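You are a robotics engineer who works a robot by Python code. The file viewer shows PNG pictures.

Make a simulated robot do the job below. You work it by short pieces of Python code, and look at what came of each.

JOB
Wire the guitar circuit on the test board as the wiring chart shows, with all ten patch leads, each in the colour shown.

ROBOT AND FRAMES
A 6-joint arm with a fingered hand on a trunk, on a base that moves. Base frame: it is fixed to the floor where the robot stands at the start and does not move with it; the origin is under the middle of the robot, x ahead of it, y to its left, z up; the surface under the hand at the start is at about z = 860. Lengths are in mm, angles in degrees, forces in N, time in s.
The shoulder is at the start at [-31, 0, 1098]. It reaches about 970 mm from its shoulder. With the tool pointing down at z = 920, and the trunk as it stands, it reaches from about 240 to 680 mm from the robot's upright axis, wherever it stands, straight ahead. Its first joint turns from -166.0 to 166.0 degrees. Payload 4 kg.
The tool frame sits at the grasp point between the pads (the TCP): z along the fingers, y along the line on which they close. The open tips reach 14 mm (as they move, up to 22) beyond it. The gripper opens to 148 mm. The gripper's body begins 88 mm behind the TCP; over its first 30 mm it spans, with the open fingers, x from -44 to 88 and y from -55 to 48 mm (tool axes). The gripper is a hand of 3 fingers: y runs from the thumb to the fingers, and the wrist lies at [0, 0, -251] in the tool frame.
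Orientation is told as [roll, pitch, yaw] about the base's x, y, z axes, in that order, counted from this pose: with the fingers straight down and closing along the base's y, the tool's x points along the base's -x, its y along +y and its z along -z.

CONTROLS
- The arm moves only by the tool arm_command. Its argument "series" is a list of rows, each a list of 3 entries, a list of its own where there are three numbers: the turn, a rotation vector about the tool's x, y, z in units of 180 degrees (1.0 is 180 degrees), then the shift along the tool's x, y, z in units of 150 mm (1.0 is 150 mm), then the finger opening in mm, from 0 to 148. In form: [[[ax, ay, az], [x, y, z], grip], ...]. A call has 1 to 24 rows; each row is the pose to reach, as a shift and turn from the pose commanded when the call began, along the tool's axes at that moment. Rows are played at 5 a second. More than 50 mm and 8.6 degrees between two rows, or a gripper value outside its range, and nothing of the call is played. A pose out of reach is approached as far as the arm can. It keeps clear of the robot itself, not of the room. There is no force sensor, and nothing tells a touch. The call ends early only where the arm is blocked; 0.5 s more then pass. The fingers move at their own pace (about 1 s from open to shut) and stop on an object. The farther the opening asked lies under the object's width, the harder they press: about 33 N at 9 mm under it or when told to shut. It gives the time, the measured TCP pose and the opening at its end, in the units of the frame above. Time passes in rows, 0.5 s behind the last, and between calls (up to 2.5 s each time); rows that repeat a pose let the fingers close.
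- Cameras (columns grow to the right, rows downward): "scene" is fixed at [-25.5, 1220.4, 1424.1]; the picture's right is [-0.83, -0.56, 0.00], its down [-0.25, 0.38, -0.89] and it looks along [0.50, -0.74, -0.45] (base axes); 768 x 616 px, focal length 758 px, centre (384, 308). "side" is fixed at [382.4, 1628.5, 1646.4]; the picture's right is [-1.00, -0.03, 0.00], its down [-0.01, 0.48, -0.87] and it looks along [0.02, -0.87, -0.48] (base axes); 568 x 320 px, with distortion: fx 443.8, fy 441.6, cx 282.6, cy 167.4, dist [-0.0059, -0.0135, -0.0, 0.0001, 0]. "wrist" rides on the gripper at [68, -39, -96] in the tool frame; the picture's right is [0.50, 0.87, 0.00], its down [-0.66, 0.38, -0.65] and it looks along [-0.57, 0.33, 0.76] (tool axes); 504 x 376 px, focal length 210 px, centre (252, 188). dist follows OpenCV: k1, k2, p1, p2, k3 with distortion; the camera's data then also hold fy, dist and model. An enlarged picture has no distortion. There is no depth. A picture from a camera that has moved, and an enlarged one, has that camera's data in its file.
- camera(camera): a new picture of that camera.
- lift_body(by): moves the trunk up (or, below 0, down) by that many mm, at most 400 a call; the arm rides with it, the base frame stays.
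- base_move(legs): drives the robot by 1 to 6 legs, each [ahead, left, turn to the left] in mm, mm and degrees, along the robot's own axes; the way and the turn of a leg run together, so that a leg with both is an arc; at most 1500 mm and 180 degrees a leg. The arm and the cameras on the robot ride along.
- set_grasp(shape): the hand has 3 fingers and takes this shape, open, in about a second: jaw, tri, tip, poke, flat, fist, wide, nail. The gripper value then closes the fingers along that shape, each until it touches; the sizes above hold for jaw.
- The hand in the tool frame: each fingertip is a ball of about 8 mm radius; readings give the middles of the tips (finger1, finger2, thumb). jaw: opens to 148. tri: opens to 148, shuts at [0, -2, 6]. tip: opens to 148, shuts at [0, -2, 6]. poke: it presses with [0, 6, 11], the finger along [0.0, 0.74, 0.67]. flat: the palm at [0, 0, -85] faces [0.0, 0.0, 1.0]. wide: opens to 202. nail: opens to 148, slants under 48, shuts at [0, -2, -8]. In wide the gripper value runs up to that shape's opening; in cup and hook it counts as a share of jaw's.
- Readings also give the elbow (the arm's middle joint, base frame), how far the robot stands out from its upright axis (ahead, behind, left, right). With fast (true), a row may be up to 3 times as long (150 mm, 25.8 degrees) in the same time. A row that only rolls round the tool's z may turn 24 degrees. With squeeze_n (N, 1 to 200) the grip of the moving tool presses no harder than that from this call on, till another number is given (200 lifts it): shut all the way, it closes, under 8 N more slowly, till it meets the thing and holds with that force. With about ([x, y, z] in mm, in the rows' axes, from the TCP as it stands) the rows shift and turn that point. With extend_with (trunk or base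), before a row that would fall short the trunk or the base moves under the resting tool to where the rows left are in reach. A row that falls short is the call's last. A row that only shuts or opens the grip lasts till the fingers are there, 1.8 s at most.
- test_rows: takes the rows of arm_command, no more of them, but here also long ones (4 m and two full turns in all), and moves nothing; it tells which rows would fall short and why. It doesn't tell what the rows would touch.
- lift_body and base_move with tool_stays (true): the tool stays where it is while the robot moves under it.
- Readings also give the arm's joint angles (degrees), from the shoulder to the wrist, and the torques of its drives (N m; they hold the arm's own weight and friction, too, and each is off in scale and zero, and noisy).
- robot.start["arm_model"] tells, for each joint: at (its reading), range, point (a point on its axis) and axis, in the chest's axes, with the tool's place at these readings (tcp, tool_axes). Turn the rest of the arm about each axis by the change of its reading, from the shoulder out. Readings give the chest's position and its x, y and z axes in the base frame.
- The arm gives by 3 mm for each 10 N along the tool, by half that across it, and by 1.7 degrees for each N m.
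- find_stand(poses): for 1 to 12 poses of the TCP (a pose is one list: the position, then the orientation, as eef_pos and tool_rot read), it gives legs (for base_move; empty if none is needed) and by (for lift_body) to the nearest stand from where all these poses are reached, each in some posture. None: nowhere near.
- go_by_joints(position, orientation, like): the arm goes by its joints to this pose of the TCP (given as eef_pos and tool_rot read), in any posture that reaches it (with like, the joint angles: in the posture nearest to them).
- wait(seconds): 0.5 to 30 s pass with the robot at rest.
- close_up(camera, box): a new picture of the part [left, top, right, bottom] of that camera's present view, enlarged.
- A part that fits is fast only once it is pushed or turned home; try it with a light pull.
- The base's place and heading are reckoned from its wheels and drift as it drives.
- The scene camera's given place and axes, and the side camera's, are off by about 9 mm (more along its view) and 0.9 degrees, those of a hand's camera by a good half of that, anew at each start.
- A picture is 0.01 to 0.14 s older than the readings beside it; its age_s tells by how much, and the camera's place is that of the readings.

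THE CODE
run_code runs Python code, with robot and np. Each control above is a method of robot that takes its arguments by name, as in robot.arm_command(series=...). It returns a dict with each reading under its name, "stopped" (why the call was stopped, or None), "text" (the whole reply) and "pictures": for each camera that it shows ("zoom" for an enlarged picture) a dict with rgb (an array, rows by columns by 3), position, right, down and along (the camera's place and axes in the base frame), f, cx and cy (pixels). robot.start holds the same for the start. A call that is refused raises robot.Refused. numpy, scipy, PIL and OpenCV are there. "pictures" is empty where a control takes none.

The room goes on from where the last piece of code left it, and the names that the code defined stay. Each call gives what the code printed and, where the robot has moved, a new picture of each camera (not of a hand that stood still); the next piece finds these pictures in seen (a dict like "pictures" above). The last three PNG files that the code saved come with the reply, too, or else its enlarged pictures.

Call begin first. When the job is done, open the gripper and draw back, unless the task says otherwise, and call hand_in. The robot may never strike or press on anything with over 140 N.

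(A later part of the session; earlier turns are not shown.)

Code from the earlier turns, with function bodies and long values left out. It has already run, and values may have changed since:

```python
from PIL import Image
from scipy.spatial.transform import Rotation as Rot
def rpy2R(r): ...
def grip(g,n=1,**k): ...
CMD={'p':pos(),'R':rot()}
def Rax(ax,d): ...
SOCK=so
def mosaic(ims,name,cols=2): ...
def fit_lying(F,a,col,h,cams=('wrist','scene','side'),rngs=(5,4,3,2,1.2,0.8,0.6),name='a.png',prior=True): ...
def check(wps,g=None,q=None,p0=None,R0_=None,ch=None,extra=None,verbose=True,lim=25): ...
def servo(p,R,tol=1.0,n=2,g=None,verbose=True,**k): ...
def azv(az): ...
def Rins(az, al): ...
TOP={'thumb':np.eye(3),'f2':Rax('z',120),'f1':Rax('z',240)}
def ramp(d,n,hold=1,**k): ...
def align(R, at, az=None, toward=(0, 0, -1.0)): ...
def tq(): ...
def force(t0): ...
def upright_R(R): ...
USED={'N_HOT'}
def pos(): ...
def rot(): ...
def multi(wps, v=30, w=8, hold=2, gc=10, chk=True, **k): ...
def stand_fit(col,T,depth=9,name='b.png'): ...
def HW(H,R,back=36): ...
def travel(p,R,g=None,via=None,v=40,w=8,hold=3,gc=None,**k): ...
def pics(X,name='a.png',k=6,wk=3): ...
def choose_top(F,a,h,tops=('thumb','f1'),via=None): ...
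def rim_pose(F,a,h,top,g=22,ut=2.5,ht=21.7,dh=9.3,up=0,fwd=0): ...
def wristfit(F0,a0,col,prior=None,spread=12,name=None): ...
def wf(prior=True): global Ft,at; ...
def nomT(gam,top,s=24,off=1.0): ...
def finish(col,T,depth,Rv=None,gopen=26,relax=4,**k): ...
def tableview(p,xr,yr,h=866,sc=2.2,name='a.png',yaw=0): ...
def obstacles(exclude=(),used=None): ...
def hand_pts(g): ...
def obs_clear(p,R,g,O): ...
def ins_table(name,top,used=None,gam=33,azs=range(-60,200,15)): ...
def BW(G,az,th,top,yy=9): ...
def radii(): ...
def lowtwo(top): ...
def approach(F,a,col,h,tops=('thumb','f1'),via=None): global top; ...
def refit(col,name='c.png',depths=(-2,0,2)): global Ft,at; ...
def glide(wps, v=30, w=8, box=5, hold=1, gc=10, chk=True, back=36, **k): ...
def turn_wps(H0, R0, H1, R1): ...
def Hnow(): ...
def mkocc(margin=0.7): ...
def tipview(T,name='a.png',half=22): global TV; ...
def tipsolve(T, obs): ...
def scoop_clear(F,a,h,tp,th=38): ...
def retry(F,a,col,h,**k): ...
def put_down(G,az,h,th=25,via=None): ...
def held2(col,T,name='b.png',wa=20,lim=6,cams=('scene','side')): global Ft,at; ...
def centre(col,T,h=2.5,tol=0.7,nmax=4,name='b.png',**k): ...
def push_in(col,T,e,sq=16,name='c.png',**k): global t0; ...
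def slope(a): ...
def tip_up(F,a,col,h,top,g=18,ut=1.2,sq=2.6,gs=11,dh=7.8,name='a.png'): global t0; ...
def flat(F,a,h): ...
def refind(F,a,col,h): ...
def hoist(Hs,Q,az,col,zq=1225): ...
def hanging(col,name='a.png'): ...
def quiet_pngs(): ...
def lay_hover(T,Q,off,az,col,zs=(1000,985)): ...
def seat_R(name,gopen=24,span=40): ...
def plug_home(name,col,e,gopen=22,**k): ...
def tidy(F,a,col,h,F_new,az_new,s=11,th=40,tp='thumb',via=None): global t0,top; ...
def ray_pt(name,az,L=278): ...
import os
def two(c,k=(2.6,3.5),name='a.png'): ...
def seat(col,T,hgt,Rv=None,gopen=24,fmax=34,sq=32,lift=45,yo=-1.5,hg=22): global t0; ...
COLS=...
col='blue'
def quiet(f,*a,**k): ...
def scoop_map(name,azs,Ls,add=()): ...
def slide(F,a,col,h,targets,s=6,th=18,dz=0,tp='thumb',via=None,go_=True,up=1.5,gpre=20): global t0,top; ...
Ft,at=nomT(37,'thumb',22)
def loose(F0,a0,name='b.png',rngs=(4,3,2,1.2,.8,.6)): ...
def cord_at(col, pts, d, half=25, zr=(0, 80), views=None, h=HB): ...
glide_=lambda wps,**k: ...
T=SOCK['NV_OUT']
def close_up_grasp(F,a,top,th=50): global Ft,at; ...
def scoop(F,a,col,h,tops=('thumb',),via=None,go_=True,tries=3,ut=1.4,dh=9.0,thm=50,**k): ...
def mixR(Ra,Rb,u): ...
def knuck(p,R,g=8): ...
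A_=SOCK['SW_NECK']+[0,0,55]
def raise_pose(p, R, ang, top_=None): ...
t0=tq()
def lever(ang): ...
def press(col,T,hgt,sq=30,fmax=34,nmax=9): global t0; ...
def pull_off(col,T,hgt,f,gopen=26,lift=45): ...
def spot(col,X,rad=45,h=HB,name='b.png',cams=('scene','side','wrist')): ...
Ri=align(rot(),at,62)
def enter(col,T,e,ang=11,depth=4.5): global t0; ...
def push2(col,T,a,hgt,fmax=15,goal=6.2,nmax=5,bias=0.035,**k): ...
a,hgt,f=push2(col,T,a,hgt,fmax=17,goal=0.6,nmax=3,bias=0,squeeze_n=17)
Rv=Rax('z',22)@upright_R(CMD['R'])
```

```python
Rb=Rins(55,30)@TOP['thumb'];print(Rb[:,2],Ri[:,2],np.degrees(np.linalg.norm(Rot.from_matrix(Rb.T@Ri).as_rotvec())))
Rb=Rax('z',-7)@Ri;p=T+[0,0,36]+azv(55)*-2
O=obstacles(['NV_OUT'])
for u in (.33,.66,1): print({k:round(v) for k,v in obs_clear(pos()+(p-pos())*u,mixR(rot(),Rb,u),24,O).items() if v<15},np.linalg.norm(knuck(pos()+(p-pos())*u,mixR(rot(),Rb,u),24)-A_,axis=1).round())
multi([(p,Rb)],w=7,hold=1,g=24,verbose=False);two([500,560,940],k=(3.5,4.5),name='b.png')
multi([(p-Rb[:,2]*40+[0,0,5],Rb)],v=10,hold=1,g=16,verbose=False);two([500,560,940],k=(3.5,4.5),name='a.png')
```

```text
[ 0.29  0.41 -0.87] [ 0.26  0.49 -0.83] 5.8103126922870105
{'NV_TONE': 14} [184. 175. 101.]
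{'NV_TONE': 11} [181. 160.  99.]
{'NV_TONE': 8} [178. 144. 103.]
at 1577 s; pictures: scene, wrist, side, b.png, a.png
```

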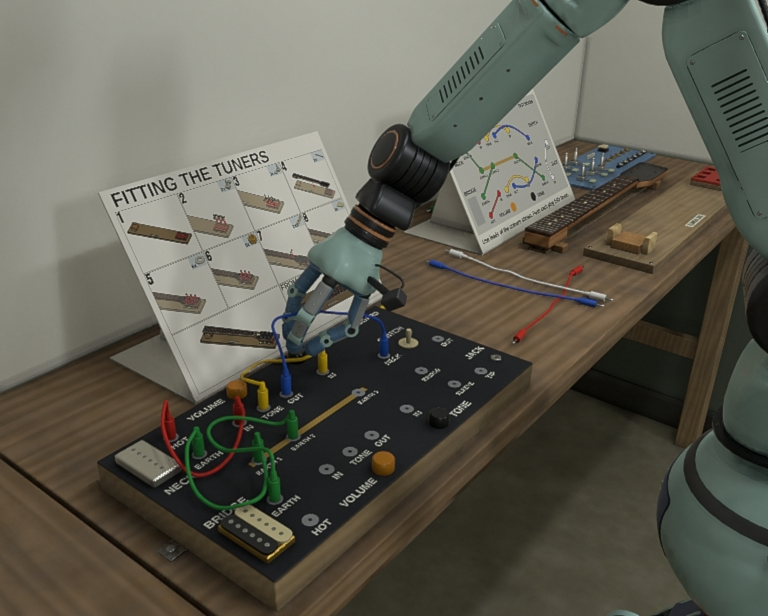

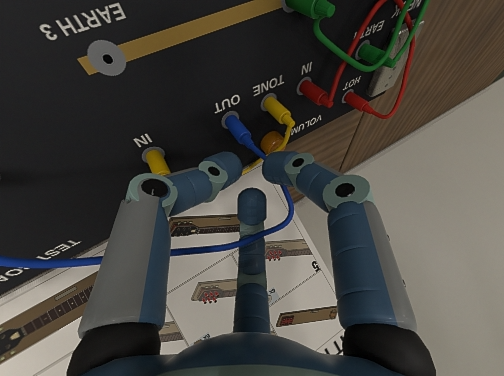

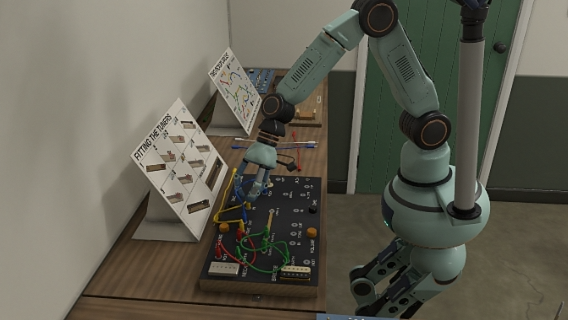

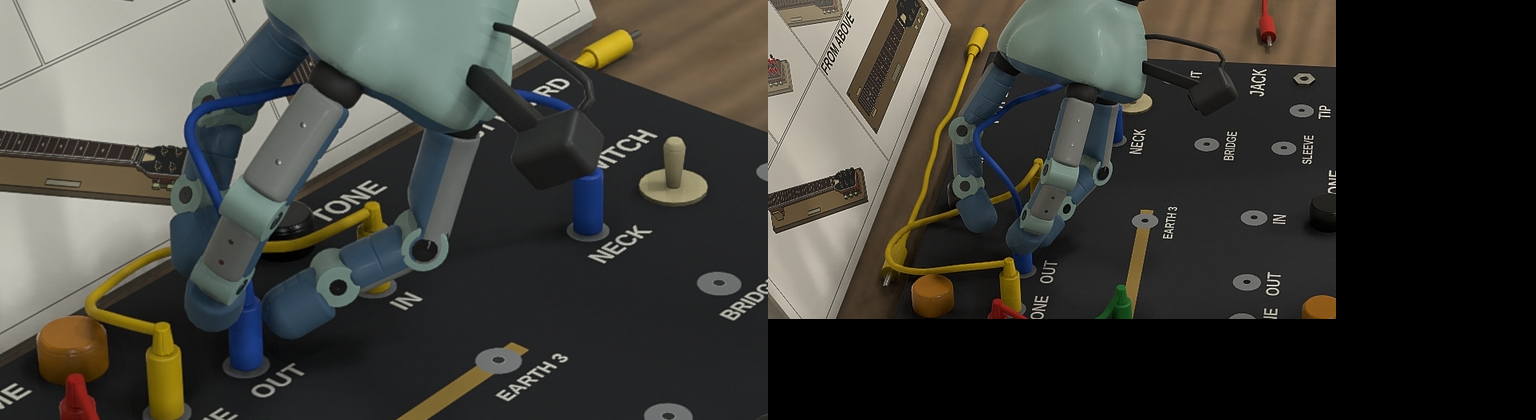

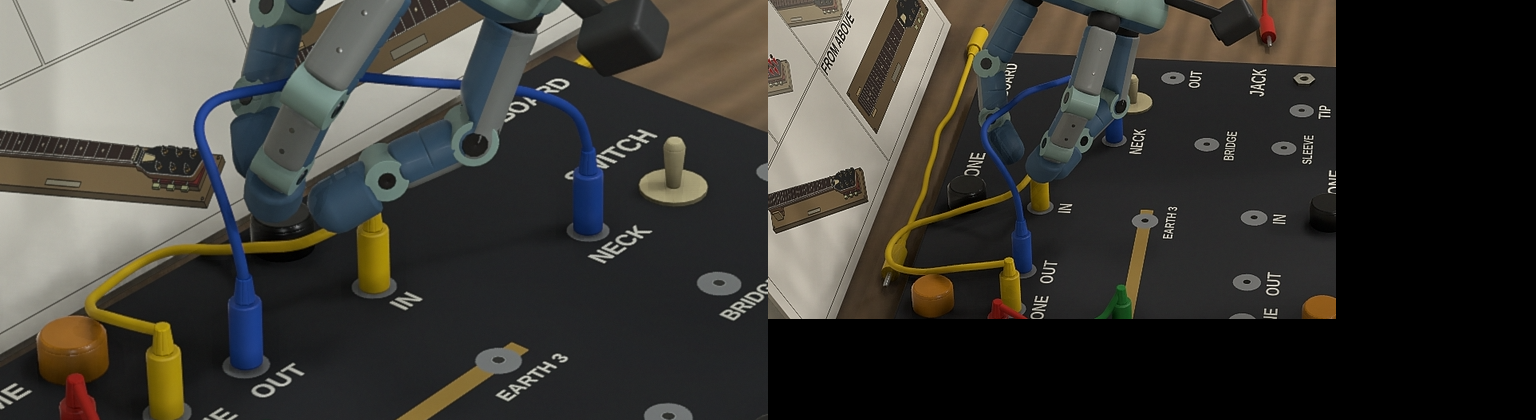

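```python
multi([(CMD['p']+[0,0,12],mixR(Rb,upright_R(Rb),.4))],v=8,hold=0,g=40,verbose=False)
multi([(CMD['p']+[5,0,25],CMD['R'])],v=8,hold=0,g=64,verbose=False)
multi([(CMD['p']+[0,0,60],upright_R(Rb))],v=12,hold=2,g=64,verbose=False);two([500,560,940],k=(3.5,4.5),name='a.png')
ims=[]
for n in ['NV_OUT','SW_NECK','NT_IN','NV_TONE']:
    print(n,end='');stand_fit(COLS[n],SOCK[n],13.7,name='tmp.png');ims.append(Image.open('tmp.png').copy())
os.remove('tmp.png');mosaic(ims,'b.png',2)
```

```text
NV_OUT  standing: front height 1.34 a [ 0.03  0.01 -1.  ] [[28, 21, 0, 0], [24, 16, 0, 0]] 0.13
SW_NECK  standing: front height 0.98 a [ 0.01 -0.03 -1.  ] [[28, 21, 0, 0], [27, 19, 0, 0]] 0.12
NT_IN  standing: front height 0.46 a [ 0.03 -0.03 -1.  ] [[28, 21, 0, 0], [24, 17, 0, 0]] 0.17
NV_TONE  standing: front height 0.08 a [ 0.02 -0.01 -1.  ] [[28, 21, 0, 0], [25, 12, 0, 0]] 0.24
at 1582 s; pictures: scene, wrist, side, a.png, b.png
```

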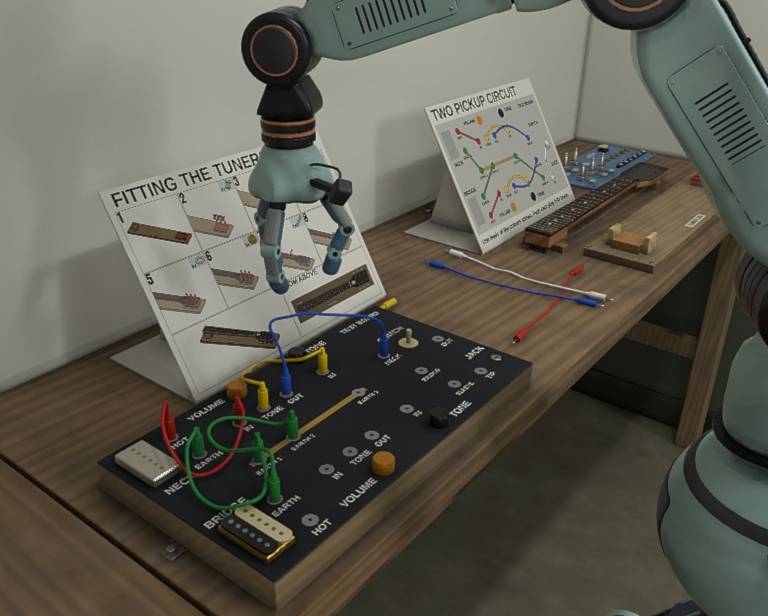

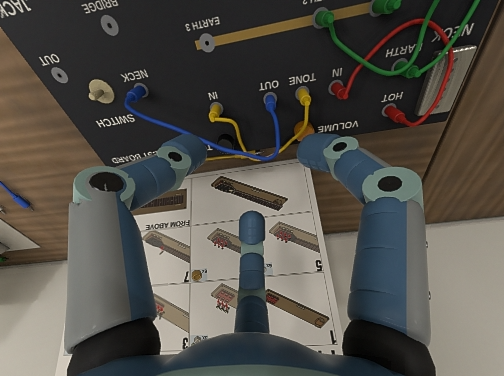

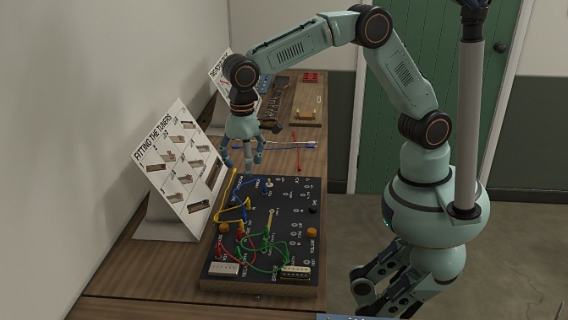

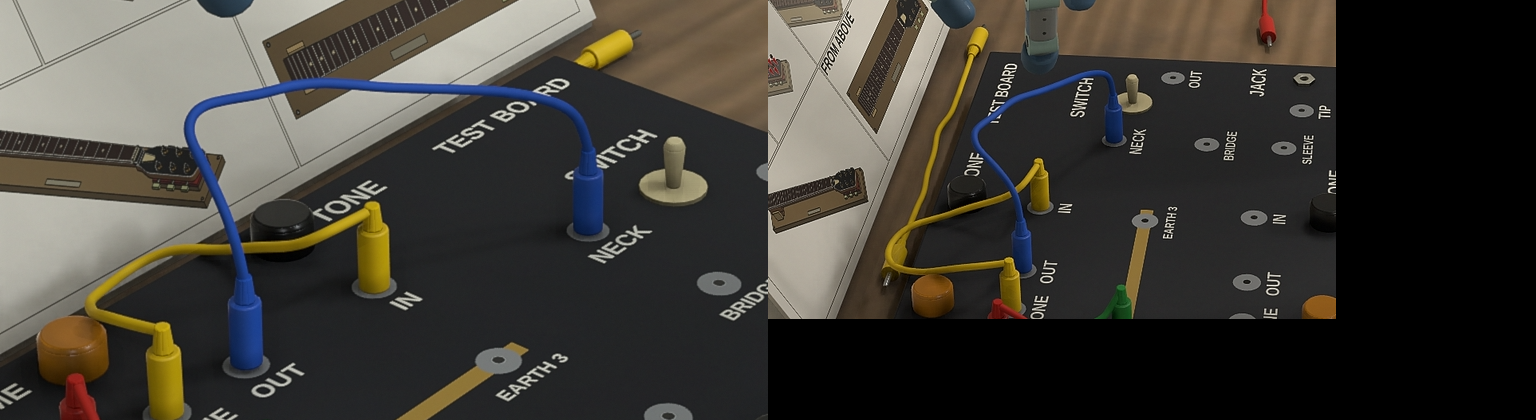

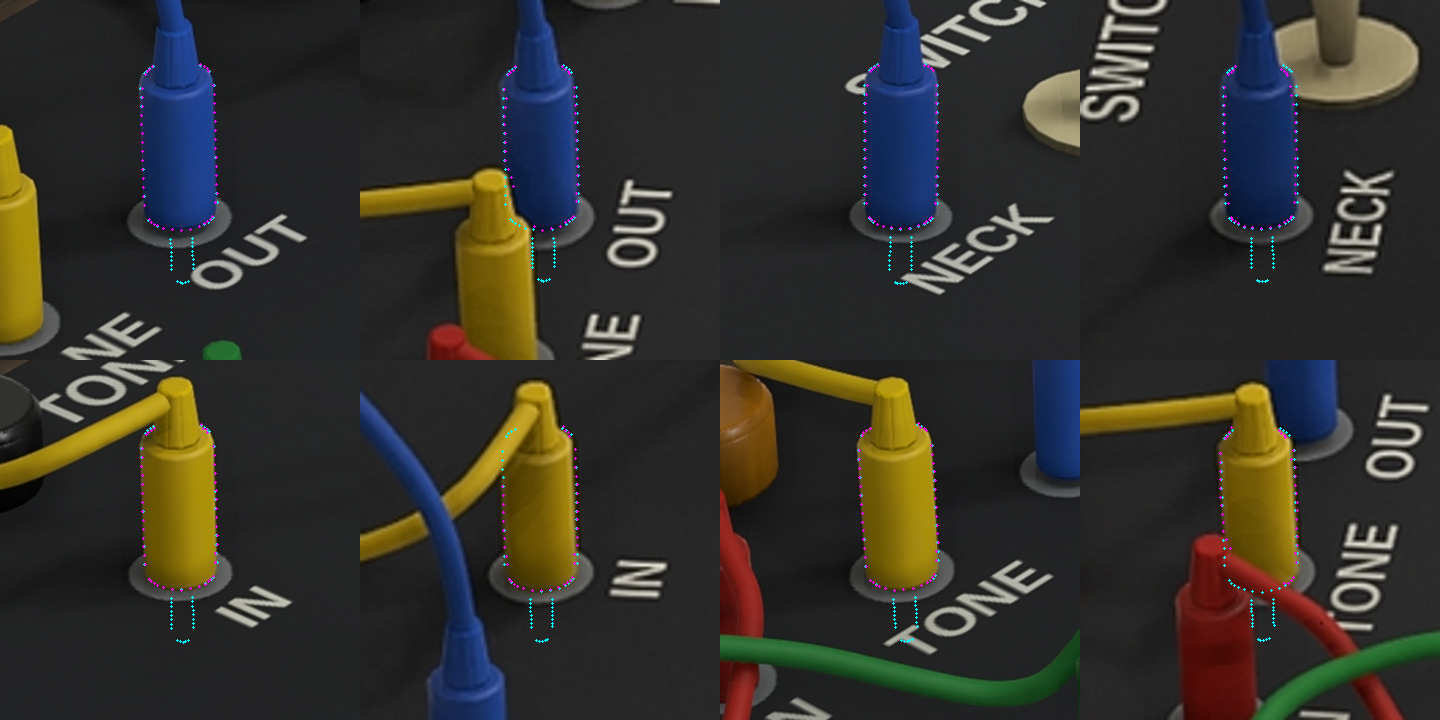

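```python
def Rvert(psi): return rpy2R([0,0,psi-90])
print(Rvert(90).round(2),upright_R(Rax('z',28)@Ri).round(2))
def reseat(name,psi,hgt,g=26,sq=26,yo=-1.2,fgoal=19,up=75,hg=21,via=None):
    global t0
    T_=SOCK[name];c_=COLS[name];R=Rvert(psi);pv=T_+[0,0,hgt+hg+6]+R[:,1]*yo
    c=obs_clear(pv-[0,0,3],R,g,obstacles([name]));print(name,{k:round(v) for k,v in c.items() if v<15});assert min(c.values())>3
    travel(pv+[0,0,up],R,g=g,squeeze_n=200,hold=2,via=via);servo(pv+[0,0,up],R,verbose=False);ramp([0,0,-up],6,hold=1);servo(pv,R,tol=0.9,verbose=False)
    t0=tq();grip(0,2,squeeze_n=sq);print(' grip',force(t0).round(1),radii());i1=pics(T_+[0,0,25],None,k=5,wk=2.2);t0=tq();z0=pos()[2]-hgt
    for i in range(5):
        ramp([0,0,-(4.5 if i==0 else 1.8)],2 if i==0 else 1,hold=1);f=force(t0);Fs,as_,info=stand_fit(c_,T_,13.7-hgt,name=None);hgt=max(0,Fs[2]-T_[2]);slip=z0-(pos()[2]-hgt);print('   force',f.round(1),'slip %.1f'%slip,radii())
        if (f[2]>fgoal and hgt<0.45) or f[2]>28 or slip>5 or np.linalg.norm(f[:2])>7 or radii().min()<5: break
    ramp([0,0,f[2]*0.3],2,hold=1)
    for i in range(4):
        f=force(t0);print('   pull',f[2].round(1),end='')
        if f[2]<-2.0: break
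        ramp([0,0,np.clip((f[2]+3)*0.3,0.8,2.5)],1,hold=1)
    print();ramp([0,0,-1.2],1,hold=0);grip(g,2);ramp([0,0,up],6,hold=0)
    mosaic(i1,'b.png',3);return stand_fit(c_,T_,13.7,name='a.png')
```

```text
[[-1.  0.  0.]
 [ 0.  1.  0.]
 [ 0.  0. -1.]] [[-0.99  0.15 -0.  ]
 [ 0.15  0.99 -0.  ]
 [-0.   -0.   -1.  ]]
at 1582 s; pictures: none, as the robot has not moved
```

```python
Fs,as_,info=reseat('NV_OUT',100,1.3)
```

```text
NV_OUT {'NV_TONE': 14, 'kNV': 14}
 grip [0.  0.1 0.5] [11.6 11.6  9.6]
  standing: front height 1.25 a [ 0.01 -0.01 -1.  ] [[9, 17, 0, 0], [3, 7, 0, 0]] 0.14
   force [-0.2 -0.4  7.7] slip 1.1 [10.9 11.6  8.1]
  standing: front height 1.25 a [ 0.04  0.   -1.  ] [[11, 16, 0, 0], [4, 7, 0, 0]] 0.25
   force [ 0.1 -0.1 11. ] slip 1.7 [10.9 13.   8.1]
  standing: front height -0.19 a [-0.   -0.01 -1.  ] [[7, 16, 0, 0], [4, 10, 0, 0]] 0.13
   force [ 1.1 -0.6 12.4] slip 1.1 [10.9 13.   8.1]
  standing: front height -0.32 a [-0.  0. -1.] [[7, 17, 0, 0], [4, 8, 0, 0]] 0.16
   force [ 0.1 -1.  16.4] slip 1.4 [10.1 13.   8.1]
  standing: front height -0.39 a [-0.  0. -1.] [[7, 17, 0, 0], [4, 8, 0, 0]] 0.16
   force [-0.2 -2.3 21. ] slip 1.8 [10.1 13.   8.1]
   pull 7.7   pull 0.8   pull -9.4
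  standing: front height 0.03 a [ 0.03 -0.01 -1.  ] [[28, 21, 0, 0], [23, 15, 0, 0]] 0.12
at 1598 s; pictures: scene, wrist, side, b.png, a.png
```

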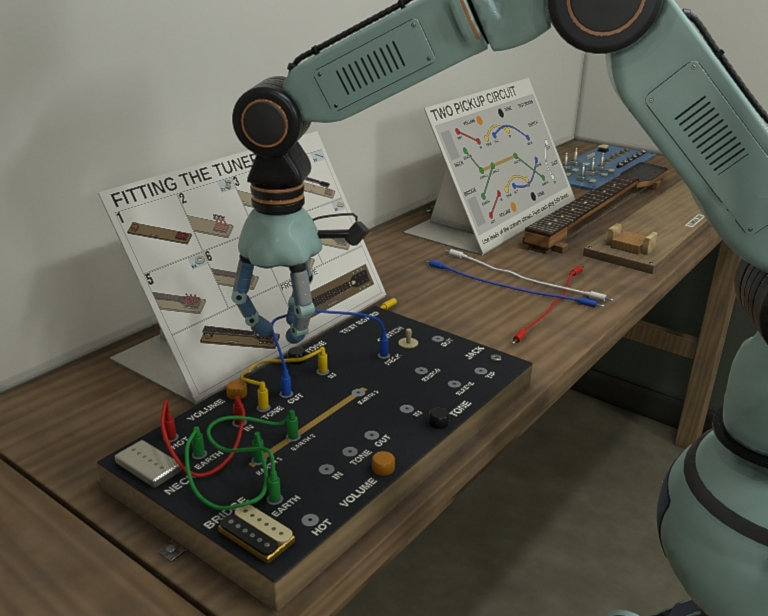

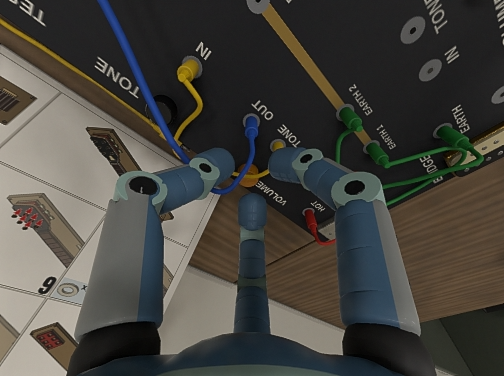

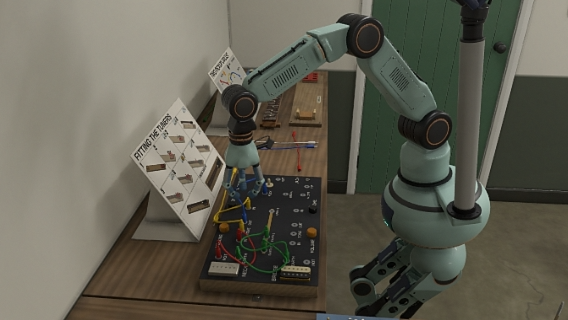

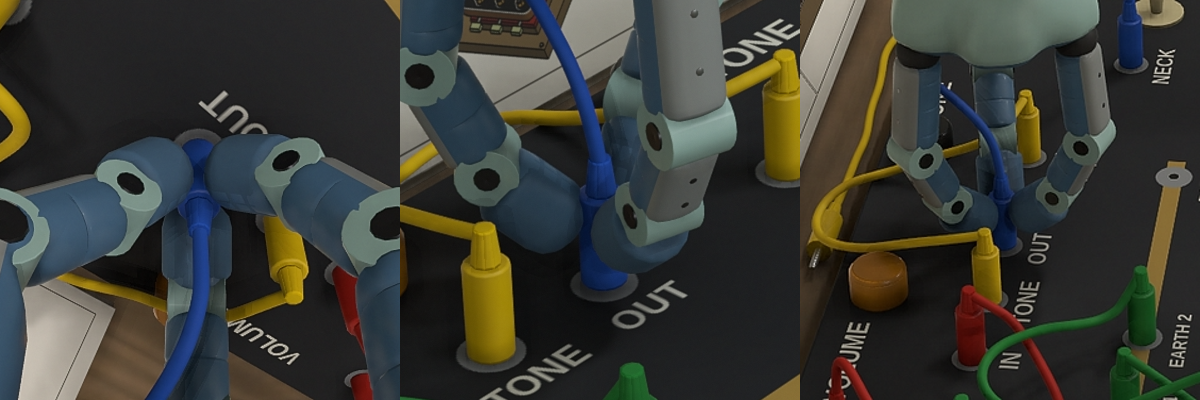

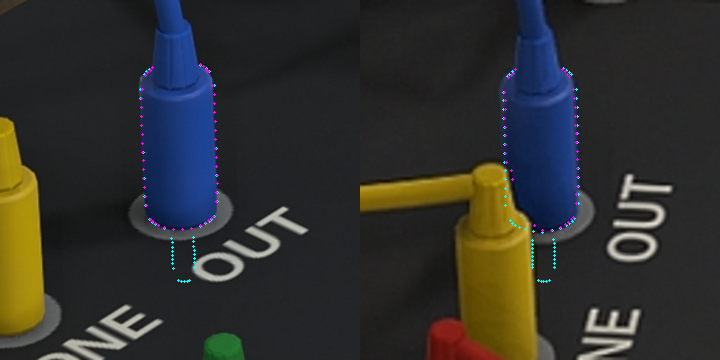

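```python
USED.add('NV_OUT');ramp([0,0,25],1,hold=0)
Fs,as_,info=reseat('SW_NECK',142,1.0);Image.new('RGB',(8,8)).save('b.png')
```

```text
SW_NECK {}
 grip [ 0.4  1.1 -1. ] [12.1  9.9 10.1]
  standing: front height 1.17 a [ 0.02  0.01 -1.  ] [[2, 14, 0, 0], [4, 11, 0, 0]] 0.23
   force [-1.1  0.5 11.4] slip 0.1 [11.4  8.1 10.3]
  standing: front height 0.50 a [ 0.03  0.01 -1.  ] [[2, 14, 0, 0], [3, 10, 0, 0]] 0.18
   force [-0.4  1.3 18. ] slip 1.8 [11.4  8.1  9.9]
  standing: front height 0.50 a [ 0.08  0.   -1.  ] [[2, 14, 0, 0], [2, 11, 0, 0]] 0.2
   force [-2.1  0.5 22.2] slip 2.1 [11.4  8.1  9.9]
  standing: front height 0.36 a [ 0.02  0.01 -1.  ] [[2, 15, 0, 0], [1, 11, 0, 0]] 0.19
   force [-1.8 -0.2 26.3] slip 2.7 [11.4  8.1  9.9]
   pull 7.2   pull -1.6   pull -6.0
  standing: front height 0.26 a [ 0.02 -0.01 -1.  ] [[24, 20, 0, 0], [25, 17, 0, 0]] 0.14
at 1614 s; pictures: scene, wrist, side, a.png, b.png
```

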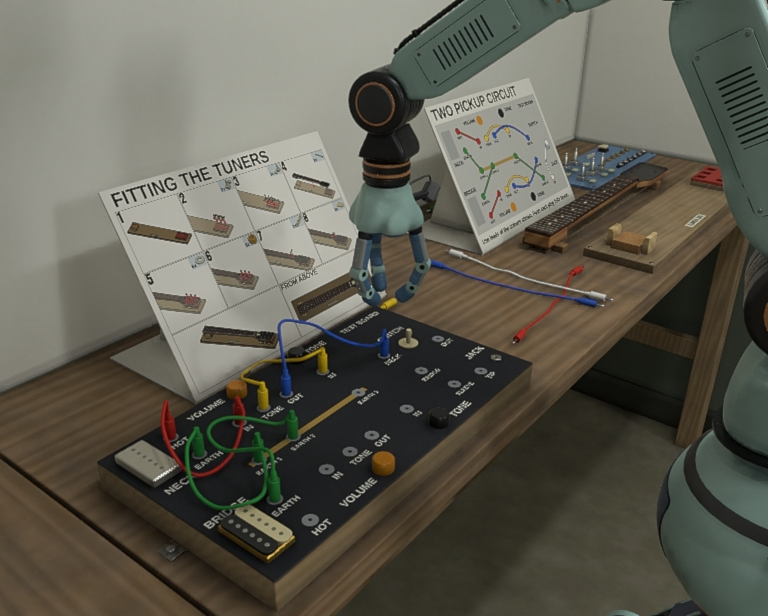

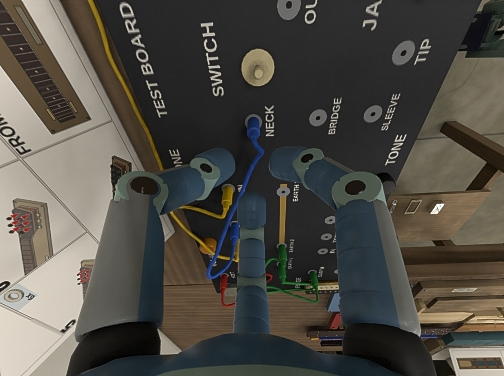

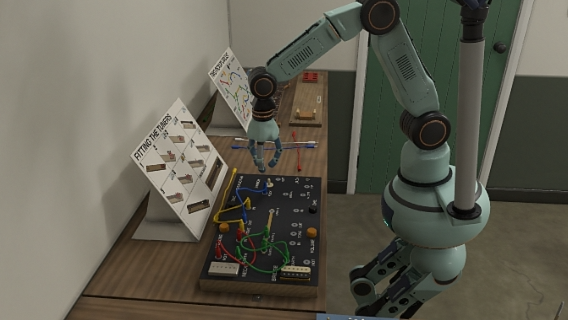

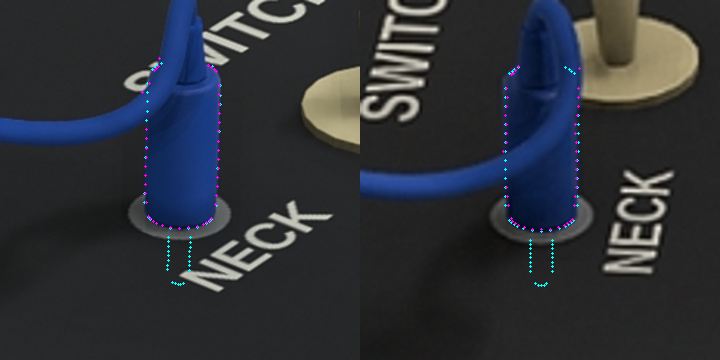

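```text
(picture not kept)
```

```python
ramp([0,0,50],2,hold=0,g=40)
im=tableview((440,150,1100),(260,680),(-80,340),866,2.2,'a.png')
```

```text
at 1618 s; pictures: scene, wrist, side, a.png
```

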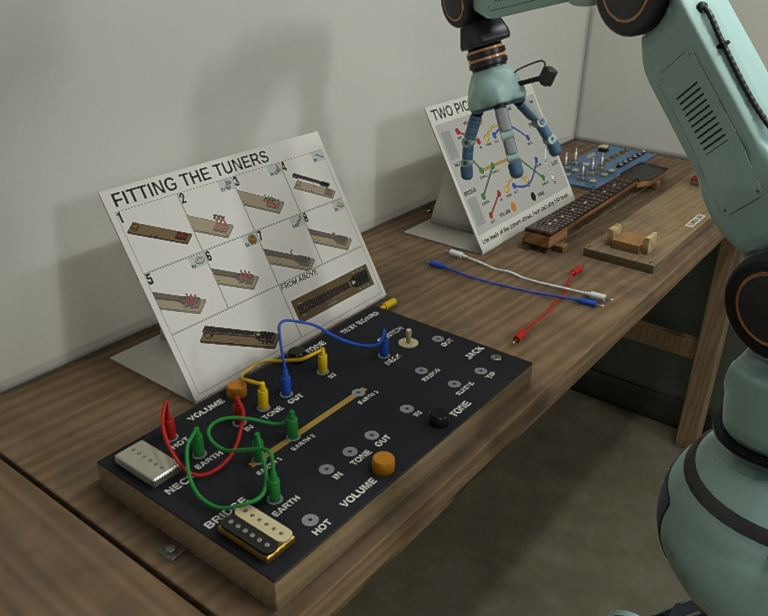

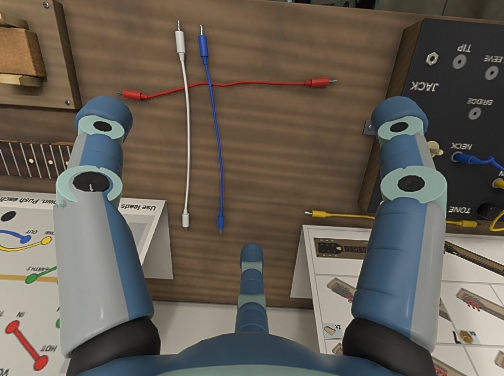

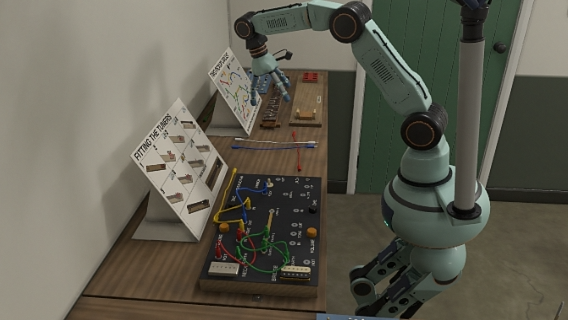

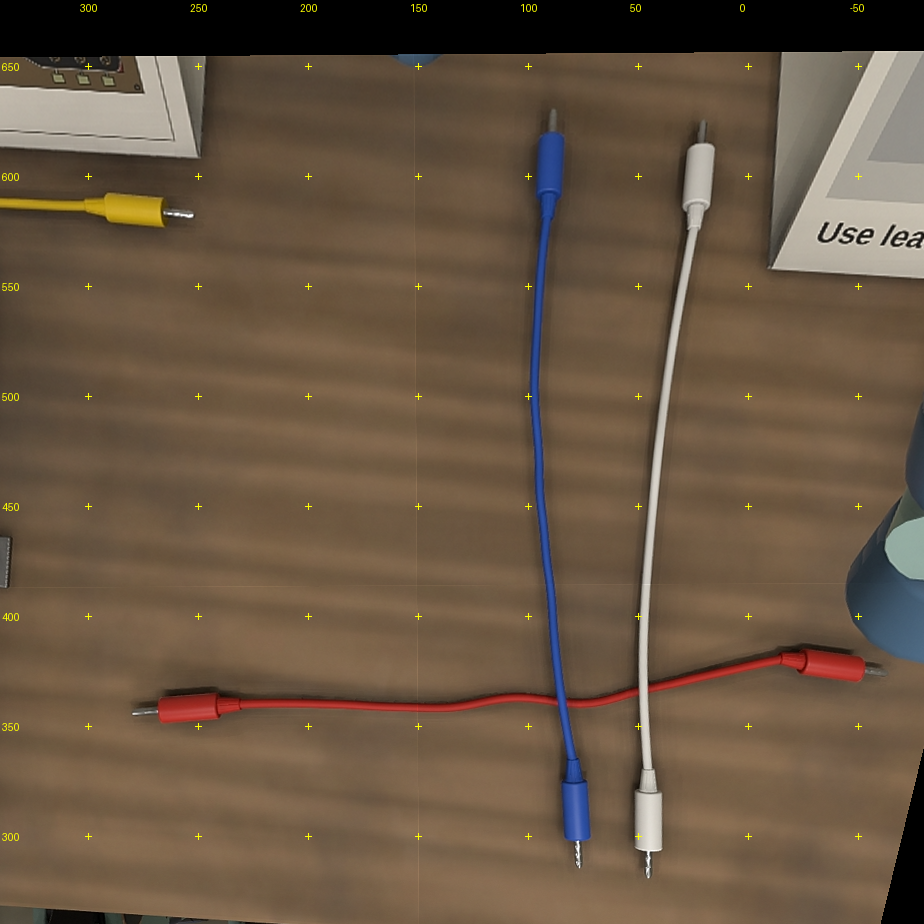

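```python
col='red';h=860.
F,a,info=fit_lying([358,267,866],azv(93),col,h+6,cams=['wrist','scene'],name=None);F,a=flat(F,a,h)
top,wps=choose_top(F,a,h,('thumb',));G=F-a*22+[0,0,5]
ok,cc,q=check([rim_pose(F,a,h,'thumb'),BW(G,93,44,'thumb')],g=14,q=check(wps,g=14,verbose=False)[2],p0=wps[-1][0],R0_=wps[-1][1])
if ok: F,a,ok=scoop(F,a,col,h,thm=44);print(ok)
quiet_pngs()
```

```text
fit F [357.57 266.96 865.51] a [-0.08  1.   -0.  ] [[28, 16, 0, 0], [28, 16, 0, 0]] 0.18
top thumb [ 32.  23. 118.  26.  43.  33.]
0 q [ 32.  23. 118.  26.  43.  33.]  {'table': 3}
1 q [ 42.  38. 105.  38.  71.  19.]  {'table': 1}
top thumb [ 32.  23. 118.  26.  43.  33.]
fit F [358.46 266.13 866.  ] a [-0.08  1.    0.  ] [[28, 15, 0, 0]] 0.1
fit F [358.48 267.64 866.  ] a [-0.1   0.99 -0.  ] [[15, 4, 0, 0]] 0.07
 pressed 6.3 [[-26.3, -17.6, 9.9], [-25.9, 15.9, 10.3], [2.5, -0.5, 18.8]]
F [357.7 268.  864.9] slope 12.7 az 95.5 [[20, 10, 0, 0], [13, 11, 0, 0], [1, 8, 0, 0]] 0.21
  s [25.2 25.4  0.4] dist [18.  16.5 14.1] gaps [172.  93.  95.] angle to tool 60 r [16.6 16.6 15.9]
F [358.  269.8 865.1] slope 17.0 az 96.1 [[24, 10, 0, 0], [11, 8, 0, 0], [0, 6, 0, 0]] 0.26
  s [24.5 24.5 -0.6] dist [18.4 16.2 15. ] gaps [ 95. 160. 105.] angle to tool 56 r [16.6 16.4 17.5]
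 tipped, force 6.8
 closed 6.6 [[-20.9, -15.2, 9.5], [-21.9, 16.8, 10.0], [6.1, 0.2, 17.6]]
F [356.3 267.5 864.4] slope 25.9 az 104.2 [[18, 6, 0, 0], [1, 0, 0, 0], [0, 4, 0, 0]] 0.07
  s [23.9 20.2  1.2] dist [14.8 18.5 14.3] gaps [103. 145. 113.] angle to tool 47 r [14.8 15.4 16.2]
try 0 ok
tilt 44
tilt1 [14.8 15.2 14.3] [ 0.6  0.2 -3. ]
g8 [14.8 15.2 14.3]
tilt2 [14.8 15.2 14.3] [ 0.6  0.8 -4.1] [13.9 13.8]
g5 [13.4 13.3 13.3]
lifted [12.4 11.9  9.9]
g2 [12.4 12.8  9.9]
F [359.4 266.5 887.2] slope 11.5 az 97.7 [[10, 9, 0, 0], [13, 8, 0, 0], [14, 8, 0, 0]] 0.23
  s [21.8 20.5 10.6] dist [13.7 15.4 14. ] gaps [148. 106. 105.] angle to tool 34 r [12.4 12.8  9.9]
True
at 1636 s; pictures: scene, wrist, side, c.png, a.png, b.png
```

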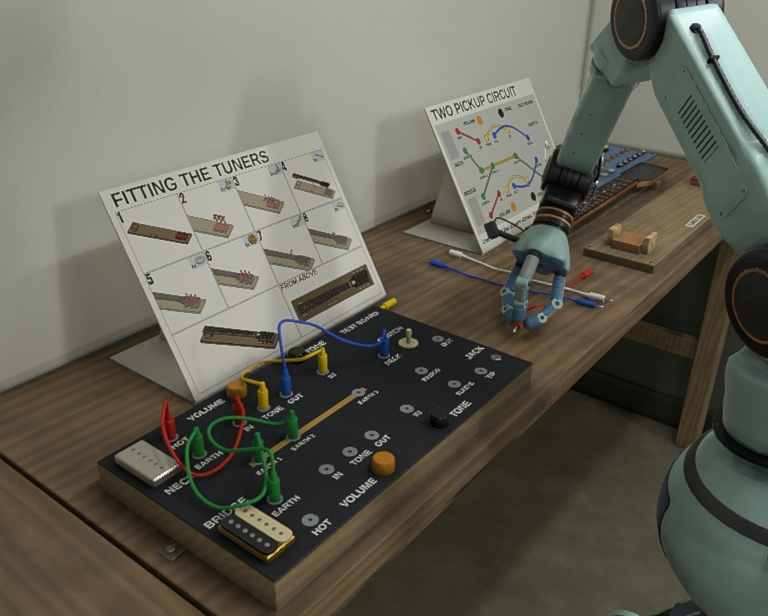

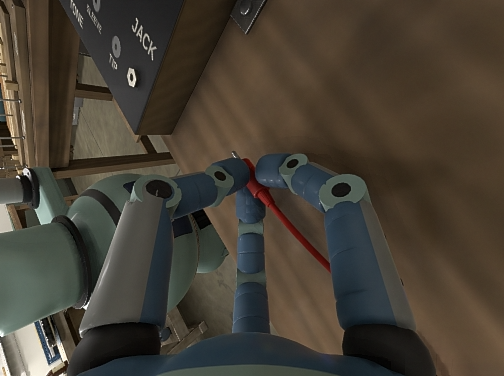

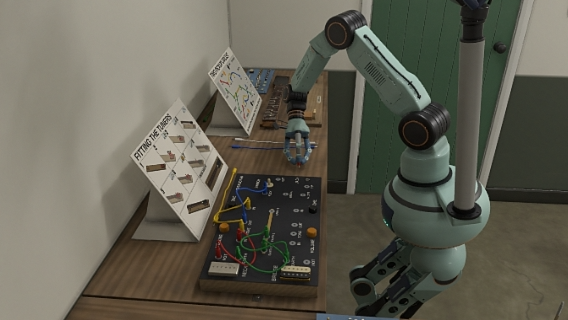

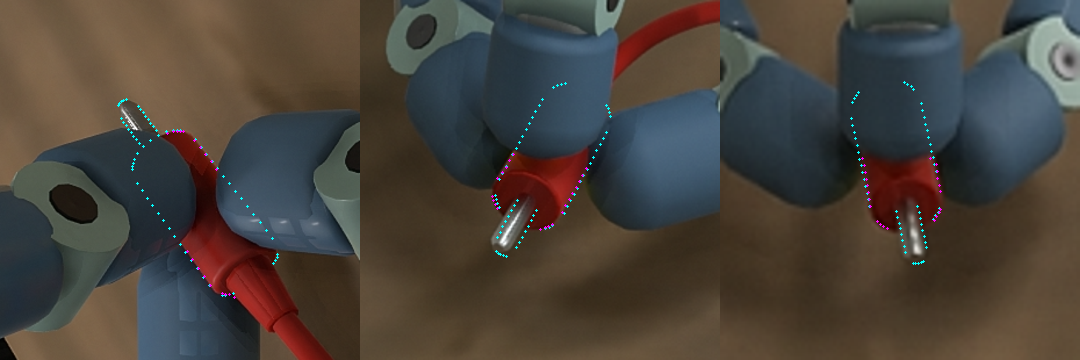

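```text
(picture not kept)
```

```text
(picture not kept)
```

```python
Rk=rot();print(Hnow())
multi([HW([375,262,925],Rk),HW([388,300,932],Rk)],v=10,hold=1,verbose=False,squeeze_n=10);two([370,80,866],k=(4.5,6),name='a.png')
multi([HW([398,350,932],Rk)],v=10,hold=1,verbose=False);two([370,100,866],k=(4.5,6),name='b.png');print(radii())
```

```text
[364.08 231.57 894.38]
[13.  12.8 11. ]
at 1641 s; pictures: scene, wrist, side, a.png, b.png
```

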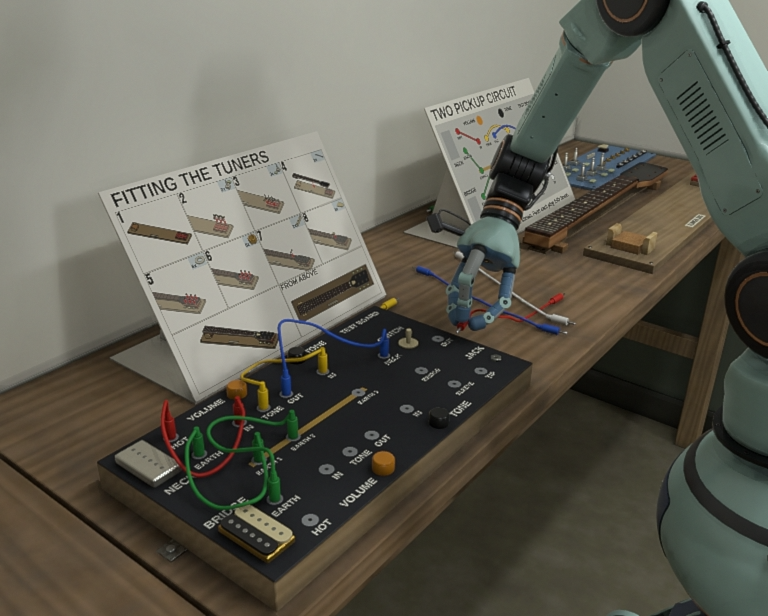

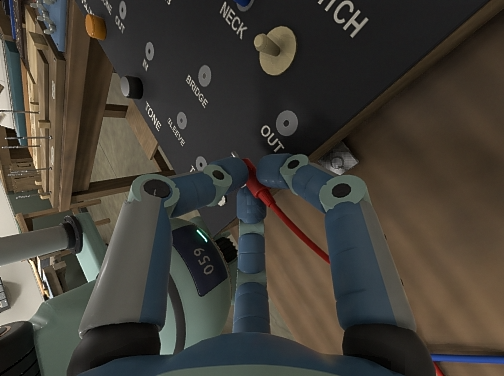

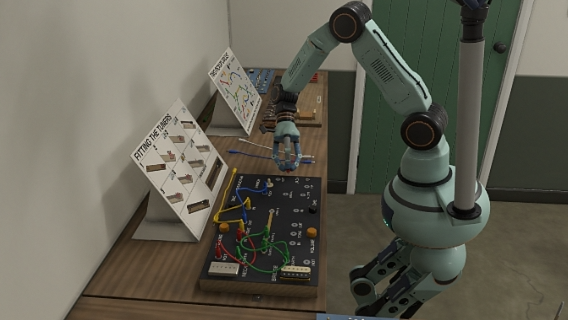

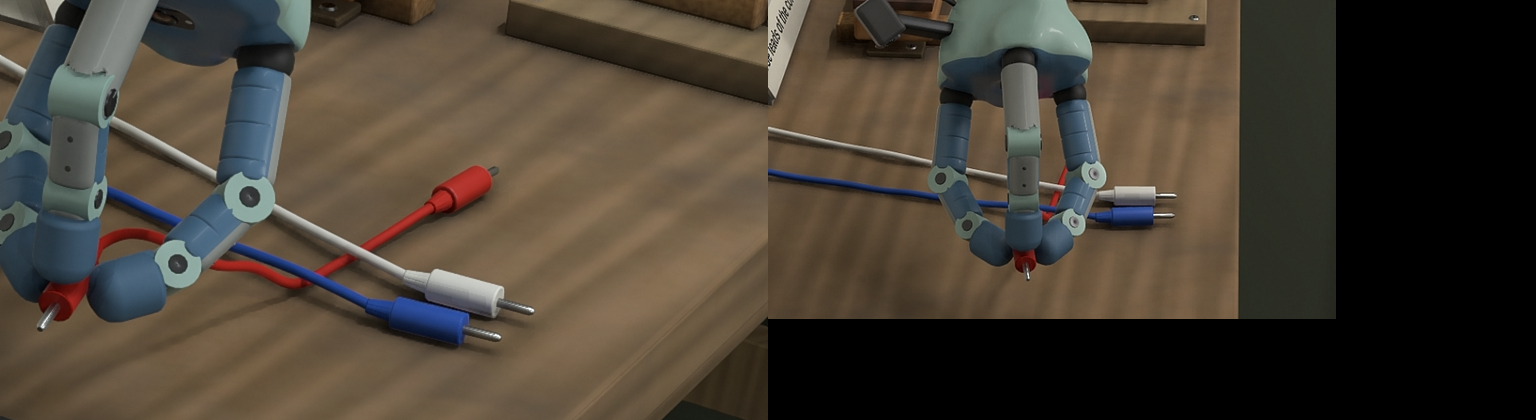

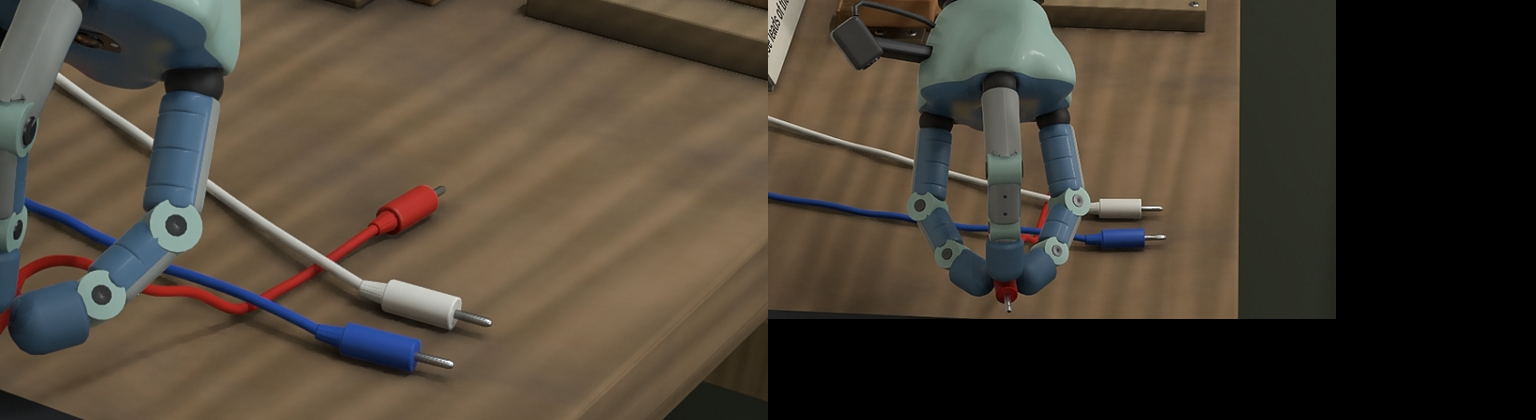

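```python
Rv0=upright_R(rot())
glide([HW([395,310,985],mixR(Rk,Rv0,.4)),HW([385,245,1050],Rv0),HW([380,205,1095],Rv0)],v=14,box=2,hold=1,squeeze_n=10);two([370,170,920],k=(3,4),name='a.png')
glide([HW([378,185,1135],Rv0)],v=10,box=1,hold=1);two([370,170,920],k=(3,4),name='b.png');print(radii())
```

```text
[13.  12.8 11.6]
at 1647 s; pictures: scene, wrist, side, a.png, b.png
```

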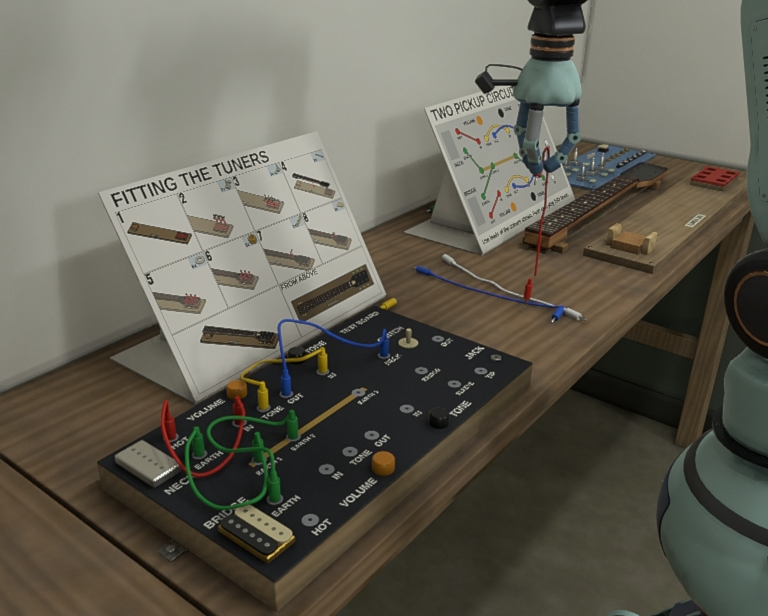

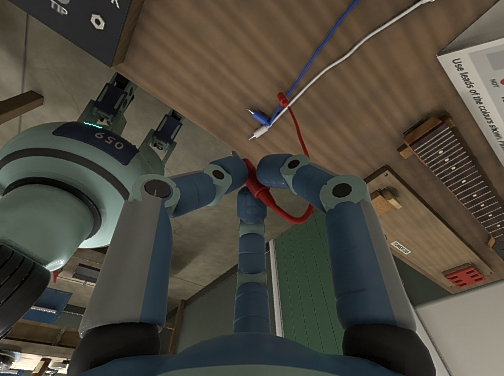

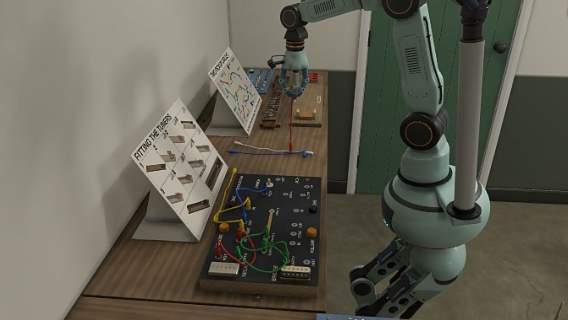

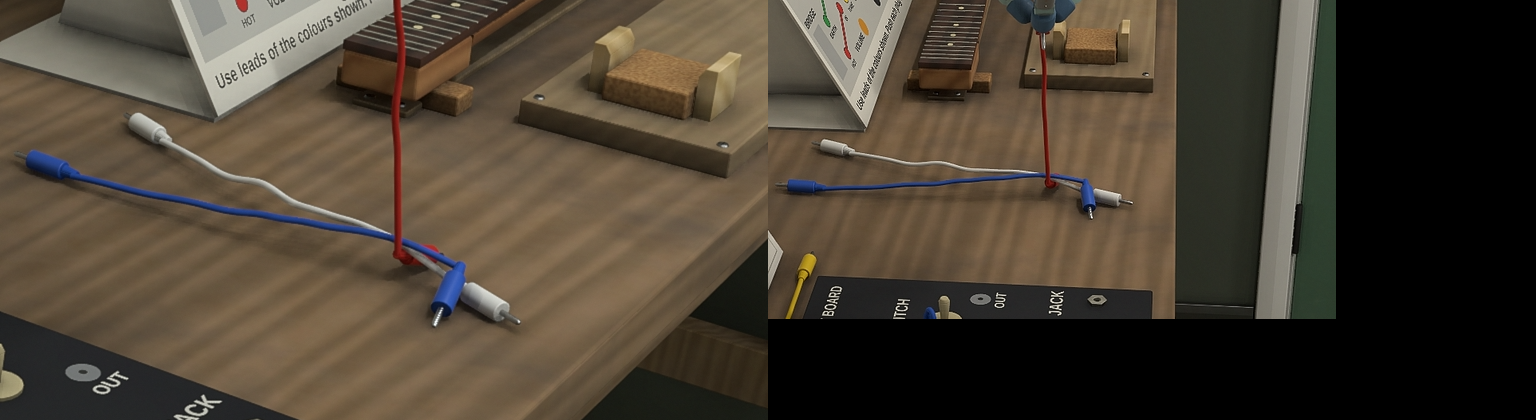

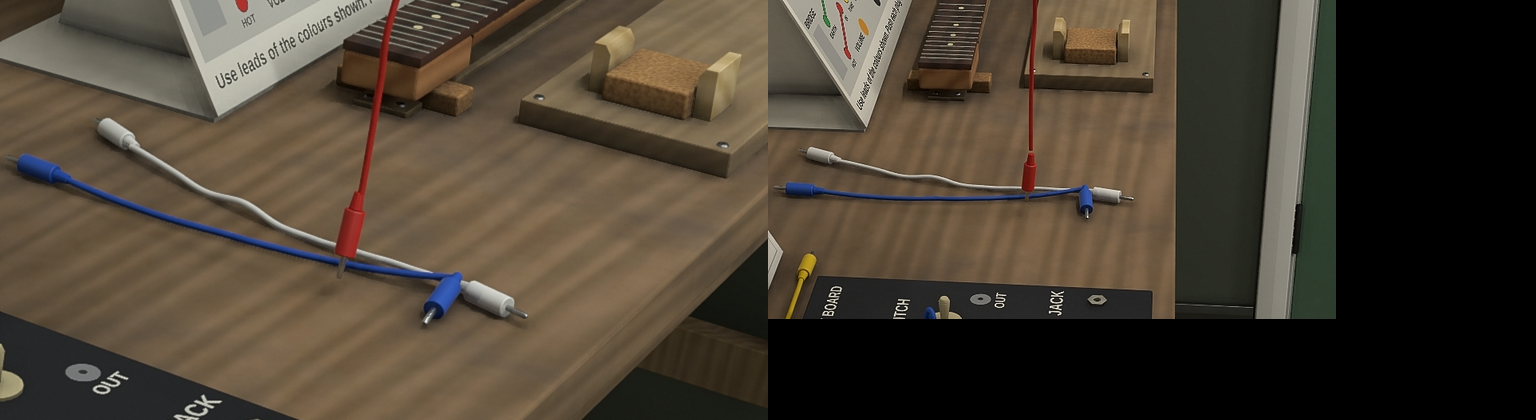

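```python
ins_table('B_HOT','thumb');scoop_map('B_HOT',(-82,-78,-74,-70),(220,245,268))
Ri=align(rot(),at,-70)
wps=[HW([378,195,1225],Rv0),HW([400,400,1235],mixR(Rv0,Ri,.5)),HW([405,560,1215],Ri)]
ok,c,q=check(wps,g=10)
if ok: glide(wps,v=25,hold=3);print(radii());refit(col,name=None);off=hanging(col)
```

```text
B_HOT -60:15(B_EARTH)/2(B_EARTH) -45:19(B_EARTH)/6(B_EARTH) -30:ok -15:ok 0:ok 15:ok 30:ok 45:17(B_EARTH)/3(B_EARTH) 60:14(B_EARTH)/2(B_EARTH) 75:12(B_EARTH)/6(B_EARTH) 90:ok 105:ok 120:ok 135:ok 150:5(B_EARTH)/10(B_EARTH) 165:-5(B_EARTH)/3(B_EARTH) 180:-9(B_EARTH)/2(B_EARTH) 195:0(B_EARTH)/6(B_EARTH)
-82 [(220, (376, 568), 15), (245, (379, 543), 5), (268, (382, 521), 8)]
-78 [(220, (391, 571), 25), (245, (396, 546), 18), (268, (401, 524), 14)]
-74 [(220, (406, 575), 34), (245, (413, 550), 28), (268, (419, 528), 24)]
-70 [(220, (420, 579), 25), (245, (429, 556), 38), (268, (437, 534), 37)]
0 q [32. -1. 90.  5. 84. 55.]  {}
1 q [-13.  -7.  97. -19.  81.  97.]  {}
2 q [-42.   7.  90. -37.  92. 123.]  {}
[13.  12.8 11.6]
F [ 407.5  556.9 1180.4] slope 84.0 az -93.5 [[11, 10, 0, 0], [3, 3, 0, 0], [8, 4, 0, 0]] 0.32
  s [22.6 20.2 11. ] dist [13.9 15.4 16.4] gaps [150. 103. 106.] angle to tool 29 r [13.  12.8 11.6]
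hanging tip [388. 510. 962.] from H [ -20.  -51. -254.]
at 1658 s; pictures: scene, wrist, side, a.png
```

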